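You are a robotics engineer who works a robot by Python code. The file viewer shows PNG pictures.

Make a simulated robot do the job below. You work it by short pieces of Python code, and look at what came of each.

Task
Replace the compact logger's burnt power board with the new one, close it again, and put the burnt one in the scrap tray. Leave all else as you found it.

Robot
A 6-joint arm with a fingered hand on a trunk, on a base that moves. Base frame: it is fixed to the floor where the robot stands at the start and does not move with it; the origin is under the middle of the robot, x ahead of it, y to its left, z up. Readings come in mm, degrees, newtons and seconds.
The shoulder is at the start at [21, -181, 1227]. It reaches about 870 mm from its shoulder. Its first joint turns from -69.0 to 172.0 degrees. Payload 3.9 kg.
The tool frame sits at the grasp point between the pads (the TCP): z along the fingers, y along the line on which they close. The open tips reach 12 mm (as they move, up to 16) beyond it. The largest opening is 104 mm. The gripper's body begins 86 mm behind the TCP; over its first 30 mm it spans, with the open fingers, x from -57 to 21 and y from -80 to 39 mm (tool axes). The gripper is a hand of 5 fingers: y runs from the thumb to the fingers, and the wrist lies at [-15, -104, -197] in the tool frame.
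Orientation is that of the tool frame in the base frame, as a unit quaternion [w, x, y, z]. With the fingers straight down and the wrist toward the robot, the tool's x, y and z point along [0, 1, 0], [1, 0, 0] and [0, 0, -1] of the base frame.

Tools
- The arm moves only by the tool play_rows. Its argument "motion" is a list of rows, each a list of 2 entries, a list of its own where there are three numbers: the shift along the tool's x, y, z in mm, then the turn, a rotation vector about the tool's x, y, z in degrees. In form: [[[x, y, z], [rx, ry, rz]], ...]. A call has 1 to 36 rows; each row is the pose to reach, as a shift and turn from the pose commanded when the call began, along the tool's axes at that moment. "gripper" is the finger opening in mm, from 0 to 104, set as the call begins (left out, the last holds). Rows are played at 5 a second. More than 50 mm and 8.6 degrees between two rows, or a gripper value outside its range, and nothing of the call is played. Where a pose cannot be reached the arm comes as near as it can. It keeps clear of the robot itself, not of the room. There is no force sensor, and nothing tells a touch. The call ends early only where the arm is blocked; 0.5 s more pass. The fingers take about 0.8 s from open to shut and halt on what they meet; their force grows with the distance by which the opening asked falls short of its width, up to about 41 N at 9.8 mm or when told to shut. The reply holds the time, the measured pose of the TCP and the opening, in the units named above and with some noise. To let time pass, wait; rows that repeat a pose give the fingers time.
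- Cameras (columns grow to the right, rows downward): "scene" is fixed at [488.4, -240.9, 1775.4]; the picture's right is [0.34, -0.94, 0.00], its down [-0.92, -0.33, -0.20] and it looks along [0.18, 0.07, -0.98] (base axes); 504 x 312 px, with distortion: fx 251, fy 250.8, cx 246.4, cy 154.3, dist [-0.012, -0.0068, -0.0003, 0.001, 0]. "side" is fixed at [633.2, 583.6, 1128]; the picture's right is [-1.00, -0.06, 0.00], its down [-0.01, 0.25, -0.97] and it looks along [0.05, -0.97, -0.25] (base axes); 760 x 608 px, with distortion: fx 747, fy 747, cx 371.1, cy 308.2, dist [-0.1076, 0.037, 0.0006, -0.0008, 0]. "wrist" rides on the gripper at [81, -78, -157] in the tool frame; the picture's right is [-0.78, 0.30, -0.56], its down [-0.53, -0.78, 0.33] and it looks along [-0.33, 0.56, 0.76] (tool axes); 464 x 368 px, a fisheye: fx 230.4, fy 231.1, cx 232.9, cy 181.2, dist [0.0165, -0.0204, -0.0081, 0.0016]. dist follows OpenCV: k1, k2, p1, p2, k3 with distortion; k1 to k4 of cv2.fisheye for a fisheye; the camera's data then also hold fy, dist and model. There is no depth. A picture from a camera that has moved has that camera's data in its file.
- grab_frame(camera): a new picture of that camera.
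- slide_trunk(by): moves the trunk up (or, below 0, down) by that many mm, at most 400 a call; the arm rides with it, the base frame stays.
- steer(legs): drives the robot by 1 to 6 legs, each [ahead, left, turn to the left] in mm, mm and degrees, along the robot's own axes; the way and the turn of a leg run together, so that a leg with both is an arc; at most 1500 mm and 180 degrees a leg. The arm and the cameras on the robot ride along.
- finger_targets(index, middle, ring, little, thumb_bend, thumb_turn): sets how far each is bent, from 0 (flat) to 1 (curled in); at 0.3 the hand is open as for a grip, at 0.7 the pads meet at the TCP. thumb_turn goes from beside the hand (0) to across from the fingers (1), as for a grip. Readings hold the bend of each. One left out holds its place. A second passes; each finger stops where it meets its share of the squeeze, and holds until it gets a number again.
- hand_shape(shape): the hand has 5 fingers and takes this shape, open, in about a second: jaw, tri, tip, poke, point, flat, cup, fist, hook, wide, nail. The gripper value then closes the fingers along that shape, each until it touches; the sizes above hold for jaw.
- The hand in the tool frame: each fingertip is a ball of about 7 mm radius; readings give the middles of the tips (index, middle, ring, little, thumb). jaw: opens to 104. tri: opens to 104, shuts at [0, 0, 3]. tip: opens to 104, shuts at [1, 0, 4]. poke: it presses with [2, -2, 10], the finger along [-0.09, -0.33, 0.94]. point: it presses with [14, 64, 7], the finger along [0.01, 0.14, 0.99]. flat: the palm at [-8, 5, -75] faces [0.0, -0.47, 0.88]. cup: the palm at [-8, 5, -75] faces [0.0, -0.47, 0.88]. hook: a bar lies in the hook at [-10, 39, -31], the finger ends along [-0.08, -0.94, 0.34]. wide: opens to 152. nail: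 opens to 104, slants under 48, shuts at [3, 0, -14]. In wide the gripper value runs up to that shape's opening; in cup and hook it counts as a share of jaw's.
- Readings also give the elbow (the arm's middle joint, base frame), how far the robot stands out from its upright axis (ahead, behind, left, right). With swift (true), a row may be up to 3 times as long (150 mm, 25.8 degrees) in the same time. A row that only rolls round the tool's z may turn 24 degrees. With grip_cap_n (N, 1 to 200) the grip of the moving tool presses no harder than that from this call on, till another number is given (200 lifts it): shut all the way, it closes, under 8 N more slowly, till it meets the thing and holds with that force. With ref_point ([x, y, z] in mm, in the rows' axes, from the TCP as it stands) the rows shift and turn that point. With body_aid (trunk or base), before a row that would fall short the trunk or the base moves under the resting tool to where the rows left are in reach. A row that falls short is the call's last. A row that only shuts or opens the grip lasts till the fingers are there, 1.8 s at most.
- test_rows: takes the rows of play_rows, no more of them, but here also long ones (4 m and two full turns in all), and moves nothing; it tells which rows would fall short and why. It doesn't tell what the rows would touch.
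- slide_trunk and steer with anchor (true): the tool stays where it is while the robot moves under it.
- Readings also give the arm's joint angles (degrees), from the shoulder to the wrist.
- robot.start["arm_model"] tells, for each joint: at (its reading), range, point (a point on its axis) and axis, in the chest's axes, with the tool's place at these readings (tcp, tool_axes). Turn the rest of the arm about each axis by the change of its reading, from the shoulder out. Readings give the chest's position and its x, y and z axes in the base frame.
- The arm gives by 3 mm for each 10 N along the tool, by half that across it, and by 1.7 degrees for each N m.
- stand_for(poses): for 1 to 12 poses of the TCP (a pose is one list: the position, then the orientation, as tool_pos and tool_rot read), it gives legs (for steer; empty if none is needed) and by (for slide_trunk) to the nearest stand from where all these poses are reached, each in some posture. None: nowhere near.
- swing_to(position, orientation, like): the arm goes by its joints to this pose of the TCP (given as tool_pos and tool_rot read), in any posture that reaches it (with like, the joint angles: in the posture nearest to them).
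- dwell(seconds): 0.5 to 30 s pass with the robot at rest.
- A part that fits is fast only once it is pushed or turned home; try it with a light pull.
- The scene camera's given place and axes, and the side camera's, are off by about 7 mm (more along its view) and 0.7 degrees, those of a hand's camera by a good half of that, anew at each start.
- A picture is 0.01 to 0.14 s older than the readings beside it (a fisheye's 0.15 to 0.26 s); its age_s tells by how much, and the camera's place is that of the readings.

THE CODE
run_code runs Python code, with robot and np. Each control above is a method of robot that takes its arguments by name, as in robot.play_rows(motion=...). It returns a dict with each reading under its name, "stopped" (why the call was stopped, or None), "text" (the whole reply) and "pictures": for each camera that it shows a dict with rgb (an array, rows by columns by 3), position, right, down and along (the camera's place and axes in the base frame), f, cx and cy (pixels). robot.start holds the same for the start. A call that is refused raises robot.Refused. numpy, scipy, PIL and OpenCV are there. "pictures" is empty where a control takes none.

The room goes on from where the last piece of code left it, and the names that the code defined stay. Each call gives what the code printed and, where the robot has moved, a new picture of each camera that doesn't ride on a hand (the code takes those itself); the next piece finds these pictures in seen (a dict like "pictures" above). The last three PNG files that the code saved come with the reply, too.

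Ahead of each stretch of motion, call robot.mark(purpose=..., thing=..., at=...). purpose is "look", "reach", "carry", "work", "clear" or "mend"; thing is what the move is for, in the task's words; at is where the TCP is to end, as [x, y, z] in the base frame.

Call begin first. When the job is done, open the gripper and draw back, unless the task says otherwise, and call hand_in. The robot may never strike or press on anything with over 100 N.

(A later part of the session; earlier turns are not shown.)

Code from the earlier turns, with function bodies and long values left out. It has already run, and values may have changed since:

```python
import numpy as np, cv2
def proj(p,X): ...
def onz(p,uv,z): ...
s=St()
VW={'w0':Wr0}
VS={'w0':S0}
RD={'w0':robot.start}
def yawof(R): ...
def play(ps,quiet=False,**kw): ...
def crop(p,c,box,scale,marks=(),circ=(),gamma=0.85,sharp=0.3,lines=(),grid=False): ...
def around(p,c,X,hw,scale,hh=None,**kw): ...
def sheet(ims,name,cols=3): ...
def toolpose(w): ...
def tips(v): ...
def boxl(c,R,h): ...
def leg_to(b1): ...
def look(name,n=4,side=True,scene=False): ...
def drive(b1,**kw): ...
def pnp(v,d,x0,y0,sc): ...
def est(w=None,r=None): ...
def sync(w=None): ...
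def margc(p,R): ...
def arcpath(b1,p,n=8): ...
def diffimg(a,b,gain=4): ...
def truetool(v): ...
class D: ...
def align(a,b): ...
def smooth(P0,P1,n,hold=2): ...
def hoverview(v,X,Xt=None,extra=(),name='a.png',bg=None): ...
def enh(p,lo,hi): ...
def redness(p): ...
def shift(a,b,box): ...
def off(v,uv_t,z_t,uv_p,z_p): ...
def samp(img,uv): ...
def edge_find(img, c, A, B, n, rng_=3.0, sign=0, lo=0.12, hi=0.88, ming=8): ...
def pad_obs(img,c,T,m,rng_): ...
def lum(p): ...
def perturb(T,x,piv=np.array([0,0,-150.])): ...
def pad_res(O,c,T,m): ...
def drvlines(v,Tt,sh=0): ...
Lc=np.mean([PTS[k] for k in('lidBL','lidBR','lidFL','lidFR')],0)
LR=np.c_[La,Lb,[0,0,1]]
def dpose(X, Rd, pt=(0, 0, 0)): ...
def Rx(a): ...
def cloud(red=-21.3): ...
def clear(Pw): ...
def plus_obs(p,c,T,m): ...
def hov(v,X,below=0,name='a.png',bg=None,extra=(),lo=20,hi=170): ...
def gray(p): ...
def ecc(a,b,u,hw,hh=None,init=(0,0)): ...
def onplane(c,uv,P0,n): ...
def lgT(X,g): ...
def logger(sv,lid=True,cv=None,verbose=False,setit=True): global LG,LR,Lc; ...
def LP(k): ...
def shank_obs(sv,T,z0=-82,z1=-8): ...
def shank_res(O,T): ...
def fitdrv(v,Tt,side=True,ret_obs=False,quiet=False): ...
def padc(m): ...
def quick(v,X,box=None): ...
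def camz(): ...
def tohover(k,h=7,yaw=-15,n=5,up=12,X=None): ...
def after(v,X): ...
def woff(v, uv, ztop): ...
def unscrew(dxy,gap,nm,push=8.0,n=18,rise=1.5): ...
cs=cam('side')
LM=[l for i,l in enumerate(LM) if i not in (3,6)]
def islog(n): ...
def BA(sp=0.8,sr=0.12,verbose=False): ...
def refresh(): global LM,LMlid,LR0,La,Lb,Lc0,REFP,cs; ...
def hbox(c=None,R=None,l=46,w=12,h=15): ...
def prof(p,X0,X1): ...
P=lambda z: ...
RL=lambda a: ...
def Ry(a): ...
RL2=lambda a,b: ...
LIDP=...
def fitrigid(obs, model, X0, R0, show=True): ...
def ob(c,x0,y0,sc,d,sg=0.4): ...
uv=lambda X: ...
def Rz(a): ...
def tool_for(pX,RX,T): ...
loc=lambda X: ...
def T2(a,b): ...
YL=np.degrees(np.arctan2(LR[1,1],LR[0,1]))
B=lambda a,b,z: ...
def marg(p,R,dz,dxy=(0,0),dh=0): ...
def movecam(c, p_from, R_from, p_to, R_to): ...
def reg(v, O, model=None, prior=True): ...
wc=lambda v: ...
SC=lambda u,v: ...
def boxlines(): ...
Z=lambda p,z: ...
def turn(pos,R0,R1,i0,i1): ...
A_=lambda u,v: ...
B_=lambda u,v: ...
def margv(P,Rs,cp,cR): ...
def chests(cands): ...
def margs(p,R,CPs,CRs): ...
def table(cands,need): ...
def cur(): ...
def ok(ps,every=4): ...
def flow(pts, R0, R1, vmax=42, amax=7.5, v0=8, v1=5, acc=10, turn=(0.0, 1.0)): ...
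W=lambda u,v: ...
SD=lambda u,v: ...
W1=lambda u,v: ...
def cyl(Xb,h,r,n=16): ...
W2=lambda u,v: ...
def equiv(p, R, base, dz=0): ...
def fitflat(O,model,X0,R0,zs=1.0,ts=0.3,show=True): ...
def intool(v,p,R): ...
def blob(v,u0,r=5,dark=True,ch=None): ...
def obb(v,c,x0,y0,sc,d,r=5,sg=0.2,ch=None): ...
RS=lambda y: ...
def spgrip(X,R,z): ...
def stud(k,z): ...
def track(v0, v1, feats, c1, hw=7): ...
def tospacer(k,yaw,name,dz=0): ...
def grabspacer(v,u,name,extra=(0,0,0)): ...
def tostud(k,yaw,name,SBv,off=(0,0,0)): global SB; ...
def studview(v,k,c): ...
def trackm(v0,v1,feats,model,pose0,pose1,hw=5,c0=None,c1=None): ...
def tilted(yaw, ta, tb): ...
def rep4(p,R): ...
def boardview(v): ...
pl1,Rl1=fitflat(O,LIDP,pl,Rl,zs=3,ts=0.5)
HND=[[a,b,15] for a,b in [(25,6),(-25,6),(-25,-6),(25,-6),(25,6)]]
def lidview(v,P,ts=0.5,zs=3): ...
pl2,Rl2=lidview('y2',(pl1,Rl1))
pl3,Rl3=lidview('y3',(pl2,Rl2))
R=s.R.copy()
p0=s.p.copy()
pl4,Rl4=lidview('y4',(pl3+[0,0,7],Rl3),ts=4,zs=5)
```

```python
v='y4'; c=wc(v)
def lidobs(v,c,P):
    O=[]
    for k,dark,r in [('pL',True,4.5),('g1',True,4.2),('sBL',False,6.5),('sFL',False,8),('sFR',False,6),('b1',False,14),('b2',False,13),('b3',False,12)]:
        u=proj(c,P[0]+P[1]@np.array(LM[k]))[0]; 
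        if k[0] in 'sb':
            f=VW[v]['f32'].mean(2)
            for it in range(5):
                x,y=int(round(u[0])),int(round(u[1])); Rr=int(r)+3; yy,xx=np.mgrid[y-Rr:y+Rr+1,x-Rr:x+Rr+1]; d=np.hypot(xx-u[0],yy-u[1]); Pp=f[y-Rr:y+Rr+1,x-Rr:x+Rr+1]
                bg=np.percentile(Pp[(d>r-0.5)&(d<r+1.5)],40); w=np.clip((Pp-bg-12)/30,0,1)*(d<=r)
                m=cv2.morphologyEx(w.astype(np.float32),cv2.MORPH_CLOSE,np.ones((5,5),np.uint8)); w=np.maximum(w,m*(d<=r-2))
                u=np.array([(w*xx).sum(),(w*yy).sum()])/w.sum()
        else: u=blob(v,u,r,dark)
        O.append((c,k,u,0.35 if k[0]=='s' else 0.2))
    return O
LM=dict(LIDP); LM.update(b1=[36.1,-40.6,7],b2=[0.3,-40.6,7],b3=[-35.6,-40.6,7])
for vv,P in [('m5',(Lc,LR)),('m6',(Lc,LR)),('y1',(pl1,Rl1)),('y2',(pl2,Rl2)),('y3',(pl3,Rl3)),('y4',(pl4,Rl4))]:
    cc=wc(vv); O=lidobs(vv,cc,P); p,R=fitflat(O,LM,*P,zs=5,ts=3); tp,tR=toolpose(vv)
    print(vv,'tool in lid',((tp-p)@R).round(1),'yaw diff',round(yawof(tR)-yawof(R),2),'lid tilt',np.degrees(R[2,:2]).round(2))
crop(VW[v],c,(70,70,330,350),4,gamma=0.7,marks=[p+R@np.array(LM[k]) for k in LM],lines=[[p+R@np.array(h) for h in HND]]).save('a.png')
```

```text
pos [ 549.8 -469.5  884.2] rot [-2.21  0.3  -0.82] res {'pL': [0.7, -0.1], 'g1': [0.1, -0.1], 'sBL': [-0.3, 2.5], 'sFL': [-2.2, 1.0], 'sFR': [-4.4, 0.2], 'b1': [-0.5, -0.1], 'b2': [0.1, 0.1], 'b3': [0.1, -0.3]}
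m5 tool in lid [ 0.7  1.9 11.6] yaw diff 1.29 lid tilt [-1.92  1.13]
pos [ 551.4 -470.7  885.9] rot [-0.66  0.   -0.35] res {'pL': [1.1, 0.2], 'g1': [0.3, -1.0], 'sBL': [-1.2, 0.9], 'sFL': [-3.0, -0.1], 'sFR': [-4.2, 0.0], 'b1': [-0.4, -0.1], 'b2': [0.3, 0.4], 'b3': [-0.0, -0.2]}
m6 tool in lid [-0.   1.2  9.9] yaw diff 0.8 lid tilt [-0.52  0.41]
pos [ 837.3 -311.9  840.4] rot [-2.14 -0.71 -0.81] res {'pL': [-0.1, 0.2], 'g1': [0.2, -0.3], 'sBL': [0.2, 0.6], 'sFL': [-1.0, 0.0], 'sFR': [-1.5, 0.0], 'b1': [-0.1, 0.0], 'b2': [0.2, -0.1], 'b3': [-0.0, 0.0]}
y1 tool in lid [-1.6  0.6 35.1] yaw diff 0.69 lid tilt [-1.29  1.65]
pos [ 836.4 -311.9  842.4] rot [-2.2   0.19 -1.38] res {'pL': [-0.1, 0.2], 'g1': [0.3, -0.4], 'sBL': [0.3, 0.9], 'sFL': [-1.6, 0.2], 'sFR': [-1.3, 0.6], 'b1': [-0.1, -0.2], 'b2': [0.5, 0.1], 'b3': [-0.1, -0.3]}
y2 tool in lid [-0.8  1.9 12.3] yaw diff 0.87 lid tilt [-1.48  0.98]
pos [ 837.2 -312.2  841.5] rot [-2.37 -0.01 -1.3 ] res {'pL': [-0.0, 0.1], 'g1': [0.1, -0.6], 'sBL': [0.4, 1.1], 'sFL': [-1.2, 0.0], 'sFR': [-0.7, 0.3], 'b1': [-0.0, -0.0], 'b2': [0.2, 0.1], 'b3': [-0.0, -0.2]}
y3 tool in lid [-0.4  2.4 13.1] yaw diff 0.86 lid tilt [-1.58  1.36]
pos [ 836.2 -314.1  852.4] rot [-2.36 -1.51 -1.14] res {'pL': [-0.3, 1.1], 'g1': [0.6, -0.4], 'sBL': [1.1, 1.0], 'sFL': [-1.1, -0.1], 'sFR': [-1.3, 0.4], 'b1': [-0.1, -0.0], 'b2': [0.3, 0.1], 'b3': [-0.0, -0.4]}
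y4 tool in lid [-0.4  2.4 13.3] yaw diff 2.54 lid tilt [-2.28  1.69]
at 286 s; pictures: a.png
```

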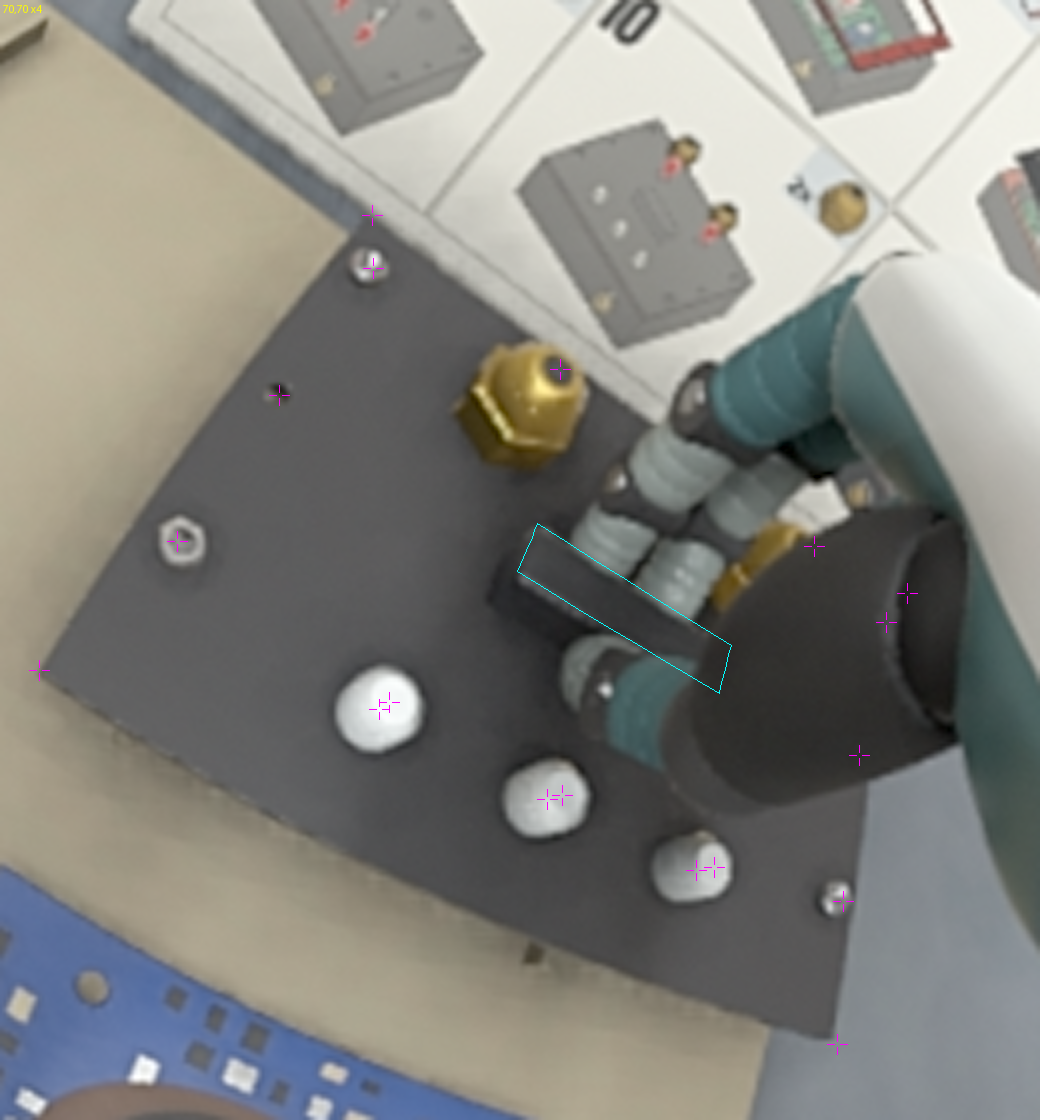

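```python
flat=lambda R:Rz(yawof(R)-YL)@LR
man={'y1':(70,90,4.5,{'FL':(49,705),'FR':(868,1061),'BL':(368,204)}),'y2':(70,70,4,{'FL':(43,691),'FR':(841,1025),'BL':(358,213)}),'y3':(70,70,4,{'FL':(42,696),'FR':(839,1029),'BL':(357,215)}),'y4':(70,70,4,{'FL':(37,673),'FR':(833,1041),'BL':(366,219)})}
OB={vv:lidobs(vv,wc(vv),P)+ob(wc(vv),*man[vv][:3],man[vv][3],0.45) for vv,P in [('y1',(pl1,Rl1)),('y2',(pl2,Rl2)),('y3',(pl3,Rl3)),('y4',(p,R))]}
LM.update(pL=[81,7.8,0],sBL=[81,48,2.0],sFL=[81,-32,2.0],sFR=[-81,-32,2.0],FL=[90.2,-65,0],FR=[-90.2,-65,0],BL=[90.2,65,0])
acc={}
for vv,P in [('y1',(pl1,Rl1)),('y2',(pl2,Rl2)),('y3',(pl3,Rl3))]:
    O=[o for o in OB[vv] if o[1][0] not in 'bg']; pp,RR=fitflat(O,LM,P[0],flat(P[1]),zs=3,ts=0.3)
    for o in OB[vv]: acc.setdefault(o[1],[]).append((onz(o[0],o[2],(pp+RR@np.array(LM[o[1]]))[2])[0]-pp)@RR)
for k in acc: print(k,np.array(acc[k]).round(1).tolist())
for k in ['b1','b2','b3','g1']: LM[k]=np.mean(acc[k][1:],0)
pl4,Rl4=fitflat(OB['y4'],LM,pl4,flat(Rl4),zs=5,ts=3); tp,tR=toolpose('y4'); print('tool in lid',((tp-pl4)@Rl4).round(1),'yaw diff',round(yawof(tR)-yawof(Rl4),2),'lid tilt',np.degrees(Rl4[2,:2]).round(2))
LT=(tR.T@(pl4-tp),tR.T@Rl4)
R1=LR@LT[1].T; pe=B(0,0,898.2)-R1@LT[0]
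p0=s.p.copy(); R0=s.R.copy(); d=(pe-p0)*[1,1,0]; d/=np.linalg.norm(d); pm=pe+[0,0,14]
ps=flow([p0,p0+[0,0,55],p0+60*d+[0,0,85],pm-50*d+[0,0,26],pm+[0,0,24],pm],R0,R1,vmax=28,amax=3,v0=5,v1=6,acc=4.5,turn=(0.15,0.85))+[(pe+[0,0,z],R1) for z in (8.5,3.5,0)]
for p,R in ps:
    cb=np.array([loc(p+R@(LT[0]+LT[1]@np.array(LIDP[k]))) for k in ['BL','BR','FR','FL']]); print(p.round(0),round(yawof(R)),'lid z',round(cb[:,2].min()+Lc[2]),'a',cb[:,0].min().round(),cb[:,0].max().round(),'b',cb[:,1].min().round(),cb[:,1].max().round())
ok(ps+[(pe-[0,0,18],R1)])
```

```text
pos [ 836.9 -311.8  841.6] rot [-0.   -0.   -0.07] res {'pL': [0.4, -0.0], 'sBL': [-0.2, 1.0], 'sFL': [-0.3, 0.8], 'sFR': [-1.2, -0.3], 'FL': [-0.7, -0.3], 'FR': [2.3, 0.1], 'BL': [0.2, -1.0]}
pos [ 836.5 -312.1  843.3] rot [-0.   -0.02 -0.18] res {'pL': [0.5, -0.0], 'sBL': [-0.2, 0.9], 'sFL': [-0.3, 1.6], 'sFR': [-1.4, -0.6], 'FL': [-0.2, -0.4], 'FR': [2.5, 0.5], 'BL': [-0.0, -1.5]}
pos [ 837.  -312.1  842.4] rot [ 0.   -0.03 -0.19] res {'pL': [0.4, -0.0], 'sBL': [-0.3, 1.4], 'sFL': [-0.3, 1.3], 'sFR': [-0.9, -0.5], 'FL': [-0.2, -0.4], 'FR': [2.1, 0.4], 'BL': [0.1, -1.2]}
pL [[81.3, 7.6, 0.0], [81.3, 7.5, 0.0], [81.2, 7.6, 0.0]]
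g1 [[36.6, 34.8, 23.4], [36.7, 34.3, 23.4], [36.3, 34.7, 23.4]]
sBL [[81.4, 49.2, 2.0], [81.3, 49.0, 2.0], [81.5, 49.6, 2.0]]
sFL [[81.1, -31.3, 2.0], [81.3, -30.8, 2.0], [81.3, -31.0, 2.0]]
sFR [[-82.6, -31.9, 2.0], [-83.0, -32.1, 2.0], [-82.4, -32.1, 2.0]]
b1 [[37.4, -41.1, 7.0], [37.8, -41.2, 7.0], [37.7, -40.9, 7.0]]
b2 [[2.1, -41.4, 7.0], [2.7, -41.5, 7.0], [2.4, -41.2, 7.0]]
b3 [[-33.9, -41.4, 7.0], [-34.0, -42.0, 7.0], [-34.1, -41.7, 7.0]]
FL [[89.6, -64.9, -0.0], [90.0, -65.2, 0.0], [90.0, -65.1, 0.0]]
FR [[-87.1, -65.5, 0.0], [-86.7, -65.1, -0.0], [-87.3, -65.1, -0.0]]
BL [[89.7, 63.7, 0.0], [89.3, 63.3, 0.0], [89.6, 63.6, 0.0]]
pos [ 835.8 -313.5  853.5] rot [ 0.3   0.56 -0.06] res {'pL': [-0.1, 0.1], 'g1': [0.3, -0.0], 'sBL': [0.1, 0.8], 'sFL': [-0.5, 0.2], 'sFR': [-2.3, 0.1], 'b1': [0.0, -0.4], 'b2': [0.1, -0.1], 'b3': [-0.1, 0.0], 'FL': [-0.0, 0.1], 'FR': [1.9, -0.1], 'BL': [0.1, -2.2]}
tool in lid [-0.3  2.5 12.3] yaw diff 1.48 lid tilt [ 0.1  -0.63]
[ 839. -312.  871.] -18 lid z 858 a 196.0 408.0 b 36.0 216.0
[ 836. -313.  883.] -18 lid z 869 a 193.0 405.0 b 34.0 215.0
[ 828. -318.  896.] -18 lid z 883 a 184.0 397.0 b 31.0 212.0
[ 814. -326.  909.] -18 lid z 895 a 169.0 382.0 b 25.0 205.0
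[ 794. -337.  920.] -19 lid z 906 a 149.0 359.0 b 17.0 195.0
[ 770. -351.  928.] -21 lid z 914 a 125.0 334.0 b 9.0 182.0
[ 746. -364.  933.] -23 lid z 920 a 102.0 307.0 b 2.0 169.0
[ 722. -378.  938.] -26 lid z 925 a 78.0 280.0 b -6.0 155.0
[ 698. -391.  941.] -28 lid z 928 a 55.0 252.0 b -14.0 142.0
[ 674. -405.  943.] -30 lid z 930 a 31.0 224.0 b -21.0 128.0
[ 650. -419.  944.] -32 lid z 932 a 8.0 197.0 b -29.0 114.0
[ 627. -432.  945.] -34 lid z 932 a -15.0 170.0 b -36.0 101.0
[ 607. -443.  944.] -36 lid z 932 a -34.0 148.0 b -43.0 90.0
[ 589. -453.  943.] -36 lid z 931 a -52.0 128.0 b -49.0 81.0
[ 575. -461.  941.] -36 lid z 928 a -68.0 113.0 b -56.0 74.0
[ 563. -468.  937.] -36 lid z 925 a -80.0 101.0 b -61.0 69.0
[ 555. -472.  931.] -36 lid z 919 a -88.0 92.0 b -64.0 66.0
[ 553. -473.  925.] -36 lid z 912 a -90.0 90.0 b -65.0 65.0
[ 553. -473.  919.] -36 lid z 907 a -90.0 90.0 b -65.0 65.0
[ 553. -473.  914.] -36 lid z 902 a -90.0 90.0 b -65.0 65.0
[ 553. -473.  911.] -36 lid z 898 a -90.0 90.0 b -65.0 65.0
min margin 39 end q [-17.  57.  83.  35. -26.  31.] max dq 6.0 every row is in reach
at 286 s; pictures: scene, side
```

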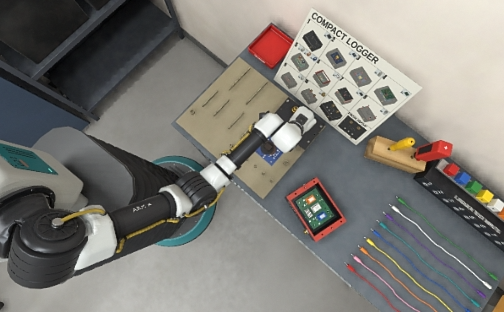

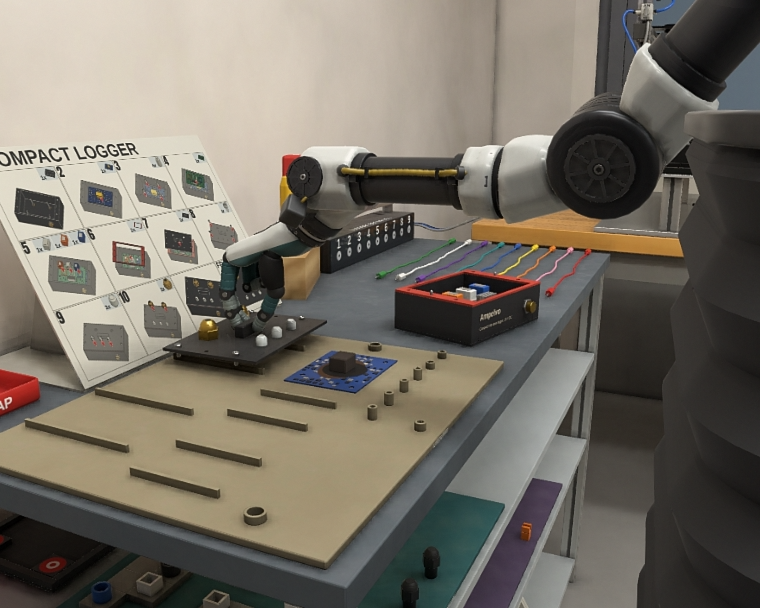

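```python
for k in ['sBL','sFL','sFR']: LM[k]=[LM[k][0],LM[k][1],3.8]
acc={}
for vv,P in [('y1',(pl1,Rl1)),('y2',(pl2,Rl2)),('y3',(pl3,Rl3))]:
    O=[o for o in OB[vv] if o[1][0] not in 'bg']; pp,RR=fitflat(O,LM,P[0],flat(P[1]),zs=3,ts=0.6)
    for o in OB[vv]: acc.setdefault(o[1],[]).append((onz(o[0],o[2],(pp+RR@np.array(LM[o[1]]))[2])[0]-pp)@RR)
for k in acc: print(k,np.array(acc[k]).round(1).tolist())
for k in ['b1','b2','b3','g1']: LM[k]=np.mean(acc[k][1:],0)
pl4,Rl4=fitflat(OB['y4'],LM,pl4,flat(Rl4),zs=5,ts=3); tp,tR=toolpose('y4'); print('tool in lid',((tp-pl4)@Rl4).round(1),'yaw diff',round(yawof(tR)-yawof(Rl4),2),'lid tilt',np.degrees(Rl4[2,:2]).round(2))
LT=(tR.T@(pl4-tp),tR.T@Rl4)
R1=LR@LT[1].T; pe=B(0,0,898.5)-R1@LT[0]
p0=s.p.copy(); R0=s.R.copy(); d=(pe-p0)*[1,1,0]; d/=np.linalg.norm(d); pm=pe+[0,0,14]
ps=flow([p0,p0+[0,0,55],p0+60*d+[0,0,85],pm-50*d+[0,0,26],pm+[0,0,24],pm],R0,R1,vmax=28,amax=3,v0=5,v1=6,acc=4.5,turn=(0.15,0.85))+[(pe+[0,0,z],R1) for z in (8.5,3.5,0)]
print(pe,np.degrees(R1[2,:2]),yawof(R1))
assert abs(pe[2]-912)<3 and ok(ps)
robot.mark(purpose='carry',thing='lid',at=(pe-[0,0,15]).round(1).tolist())
play(ps+[ps[-1]]*2)
look('y5',6,True,True); v='y5'; c=wc(v); tp,tR=toolpose(v); P=(tp+tR@LT[0],tR@LT[1])
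crop(VW[v],c,(60,90,330,350),4.4,gamma=0.7,marks=[P[0]+P[1]@np.array(LM[k]) for k in LM]).save('a.png')
sheet([around(VS[k],cs,Lc+[0,0,0],82,10,32,gamma=0.6) for k in ['m6',v]],'b.png',1)
crop(VW['m6'],None,(60,90,330,350),4.4,gamma=0.7).save('c.png')
```

```text
pos [ 836.9 -311.6  840.9] rot [ 0.14 -0.05 -0.08] res {'pL': [0.1, 0.1], 'sBL': [0.2, 0.2], 'sFL': [-0.2, 0.1], 'sFR': [-0.6, -0.4], 'FL': [-0.9, -0.3], 'FR': [1.6, 0.1], 'BL': [-0.1, -0.9]}
pos [ 836.8 -311.9  842.3] rot [ 0.09  0.1  -0.28] res {'pL': [0.2, 0.1], 'sBL': [0.2, 0.1], 'sFL': [-0.2, 0.4], 'sFR': [-0.9, -0.9], 'FL': [-0.4, -0.9], 'FR': [1.6, 0.4], 'BL': [-0.4, -1.0]}
pos [ 837.2 -311.9  841.6] rot [ 0.19 -0.09 -0.2 ] res {'pL': [0.1, 0.0], 'sBL': [0.2, 0.3], 'sFL': [-0.1, 0.4], 'sFR': [-0.5, -0.7], 'FL': [-0.4, -0.5], 'FR': [1.1, 0.3], 'BL': [-0.2, -1.1]}
pL [[81.2, 7.8, -0.0], [81.2, 7.8, -0.0], [81.1, 7.8, -0.0]]
g1 [[36.4, 35.3, 23.4], [36.2, 35.1, 23.4], [36.0, 35.3, 23.4]]
sBL [[81.2, 48.0, 3.8], [81.2, 47.9, 3.8], [81.3, 48.2, 3.8]]
sFL [[80.9, -31.9, 3.8], [81.0, -31.7, 3.8], [81.1, -31.7, 3.8]]
sFR [[-81.9, -32.2, 3.8], [-82.4, -32.5, 3.8], [-81.8, -32.5, 3.8]]
b1 [[37.1, -40.8, 7.0], [37.3, -41.1, 7.0], [37.4, -40.8, 7.0]]
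b2 [[1.7, -41.2, 7.0], [1.9, -41.4, 7.0], [1.8, -41.0, 7.0]]
b3 [[-34.5, -41.1, 7.0], [-35.0, -41.8, 7.0], [-34.9, -41.5, 7.0]]
FL [[89.5, -64.8, 0.0], [89.7, -65.4, -0.0], [89.8, -65.2, 0.0]]
FR [[-88.1, -65.3, -0.0], [-88.0, -65.0, -0.0], [-88.7, -65.0, -0.0]]
BL [[89.6, 64.1, 0.0], [89.3, 64.1, -0.0], [89.4, 63.9, 0.0]]
pos [ 836.1 -313.6  852.6] rot [-0.05  0.37 -0.09] res {'pL': [-0.3, 0.6], 'g1': [0.3, 0.1], 'sBL': [0.7, 0.1], 'sFL': [-0.3, -0.4], 'sFR': [-1.5, -0.2], 'b1': [-0.1, -0.2], 'b2': [0.0, -0.0], 'b3': [0.0, 0.1], 'FL': [0.1, 0.1], 'FR': [1.2, -0.2], 'BL': [-0.1, -1.7]}
tool in lid [-0.4  2.3 13.2] yaw diff 1.58 lid tilt [-0.17 -0.34]
[ 552.99 -472.98  911.71] [-0.29  9.25] -36.39698198663452
min margin 39 end q [-20.  61.  86.  35. -25.  37.] max dq 6.0 every row is in reach
t 290.3 stop None pos [ 551.7 -473.4  913.3] err [-1.29 -0.42  1.59] rerr [-0.12  0.36  0.04] yaw -36.3 w 7.9 q [-21.6, 62.5, 0.0, 87.1, 32.3, -25.4, 40.1]
y5 tool [ 552.23 -473.72  913.48] minus cmd [-0.76 -0.74  1.77] [-0.27  0.16  0.05]
crop 387 250 10
crop 387 250 10
at 290 s; pictures: scene, side, a.png, b.png, c.png
```

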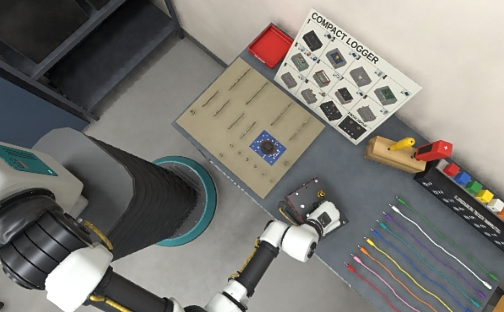

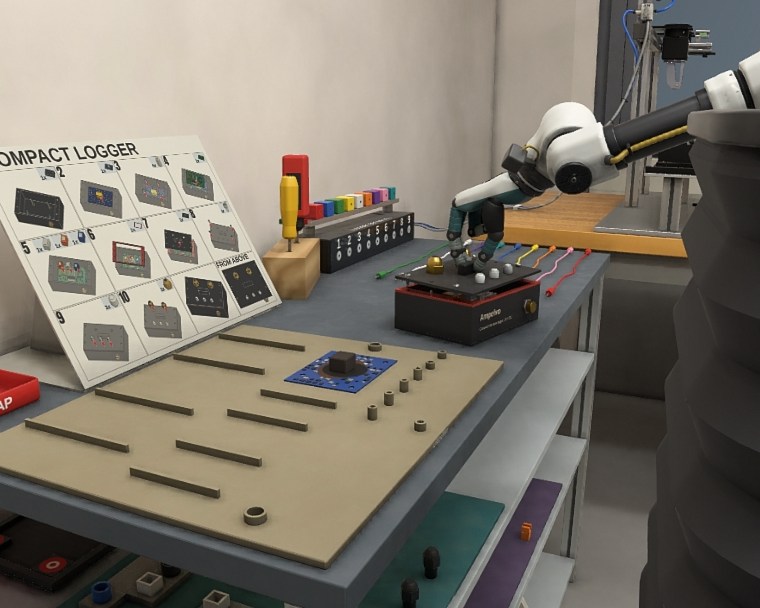

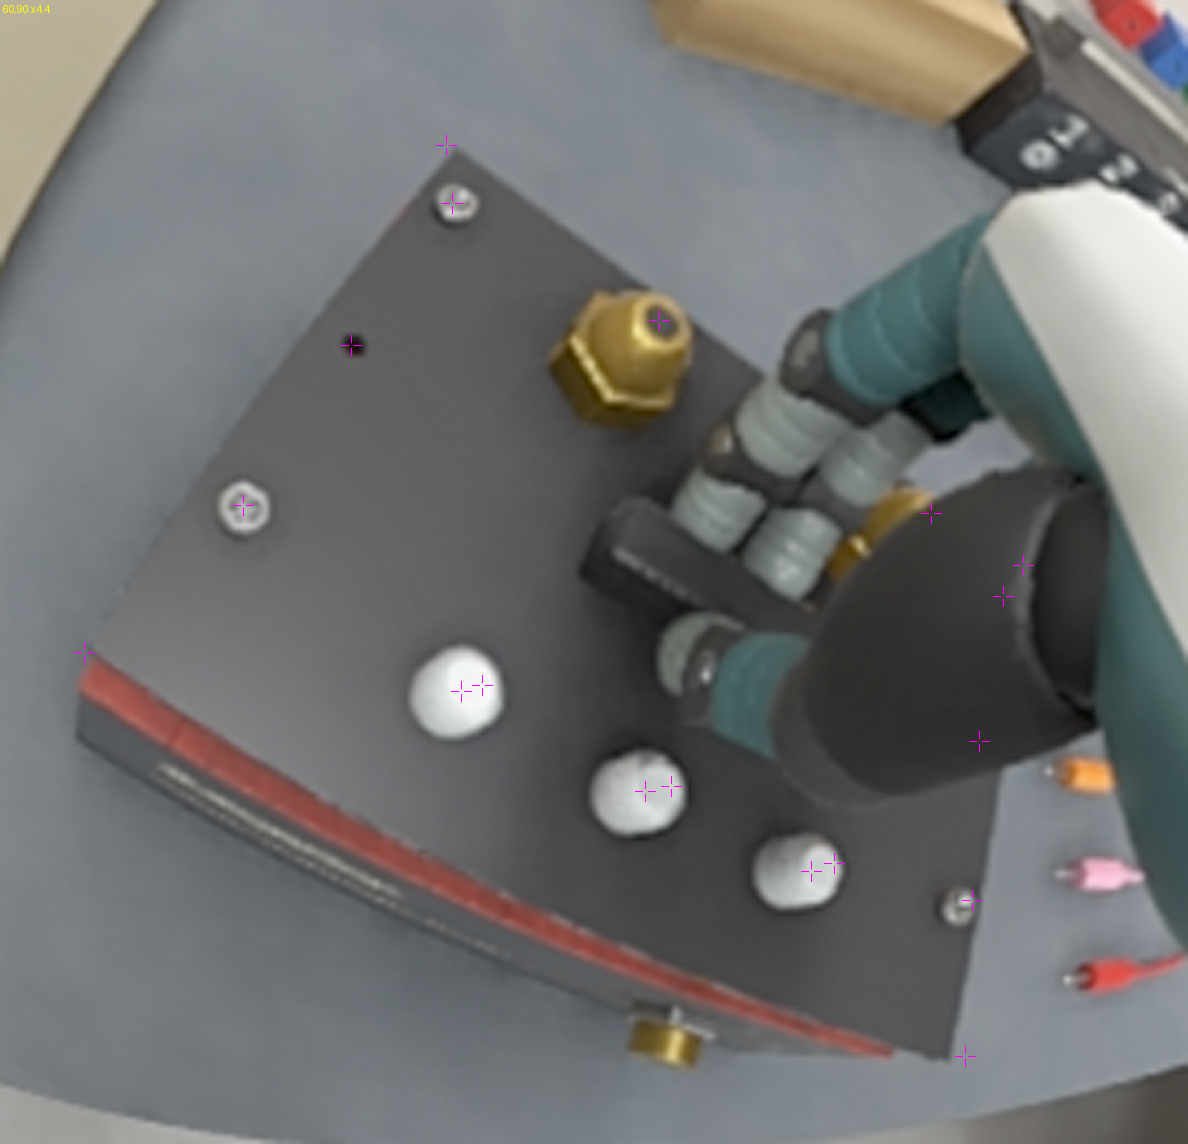

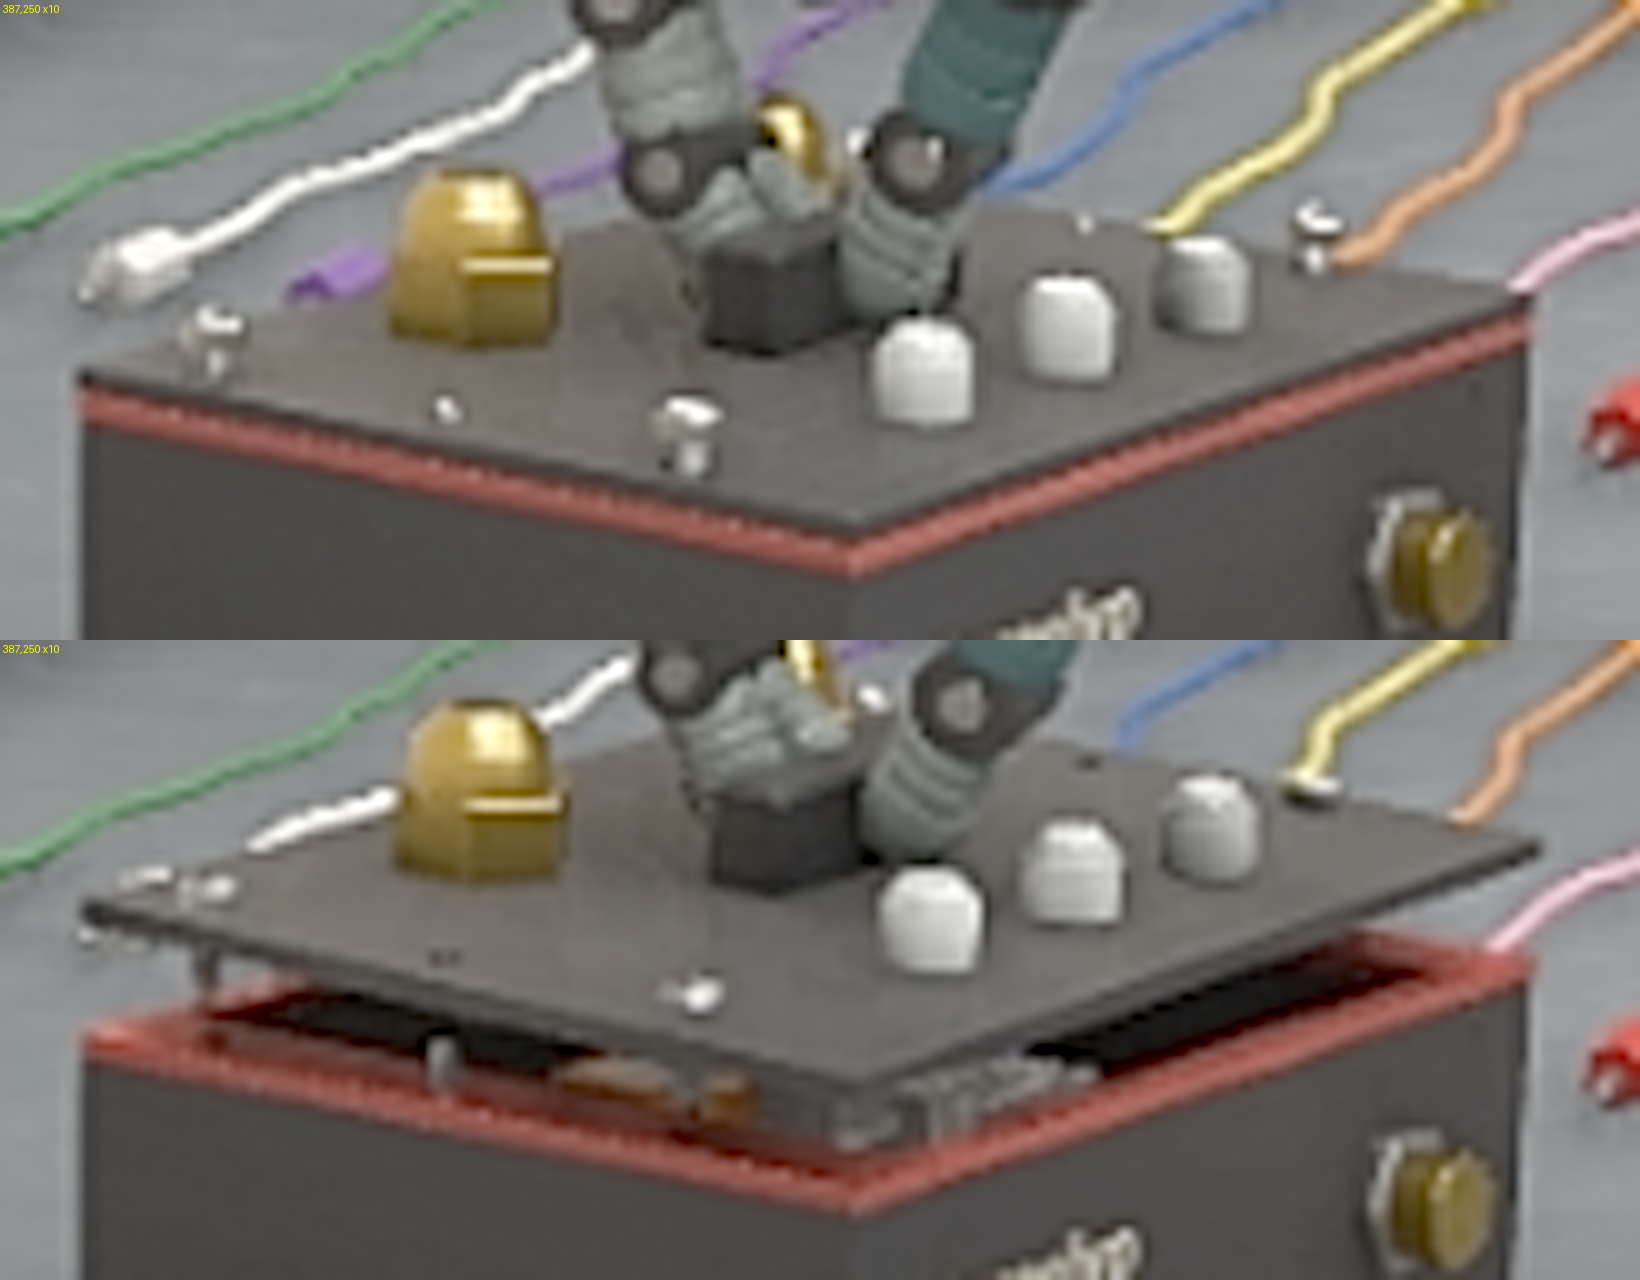

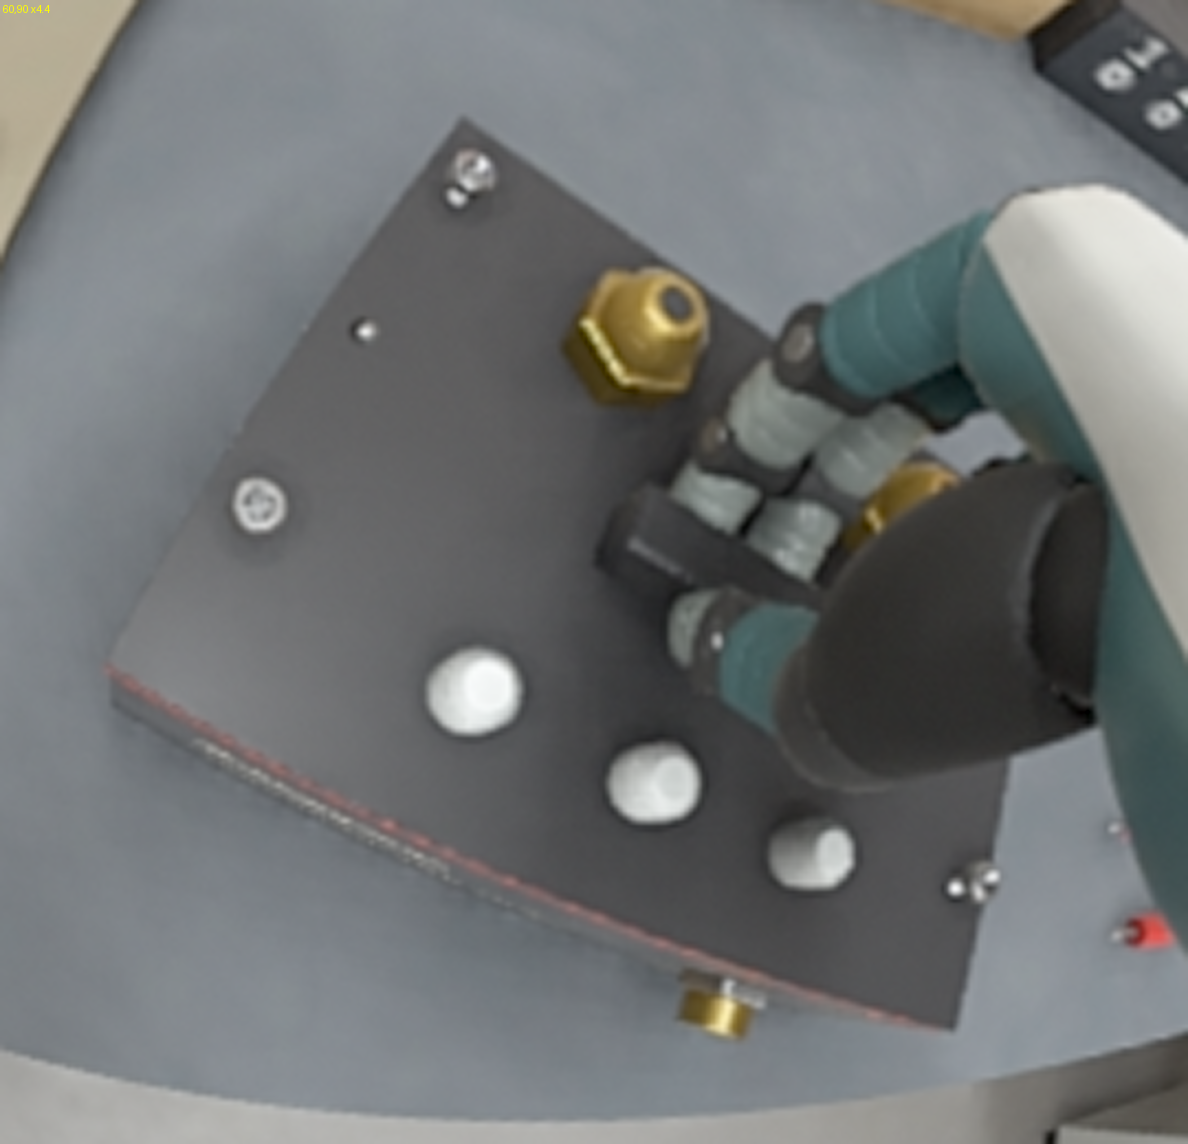

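```python
sheet([crop(VW[k],None,(68,222,128,282),12,gamma=0.7) for k in ['y5']]+[crop(VW[k],None,(230,290,290,350),12,gamma=0.7) for k in ['y5']]+[crop(VW[k],None,(72,222,132,282),12,gamma=0.7) for k in ['m6']]+[crop(VW[k],None,(230,285,290,345),12,gamma=0.7) for k in ['m6']],'a.png',2)
a,b=gray(VS['m6']),gray(VS['y5'])
SF={'g1':([36,35.3,12],9,9),'b1':([36.1,-40.6,6],7,7),'b2':([0.3,-40.6,6],7,7),'b3':([-35.6,-40.6,6],6,6)}
for k,(X,hw,hh) in SF.items():
    u=proj(cs,Lc+LR@np.array(X))[0]; d,cc=ecc(a,b,u,hw,hh,np.array([0.4,-9.5])); print(k,u.round(1),np.round(d,2),round(cc,3))
sheet([crop(VS['y5'],None,(390,268,480,312),17,gamma=0.55),crop(VS['m7'],None,(390,268,480,312),17,gamma=0.55)],'b.png',1)
```

```text
g1 [434.9 274.5] [  0.53 -10.54] 0.927
b1 [479.6 286.8] [ 0.72 -9.13] 0.994
b2 [493.6 282.4] [ 0.68 -9.32] 0.993
b3 [507.  278.2] [ 0.7  -9.67] 0.953
at 290 s; pictures: a.png, b.png
```

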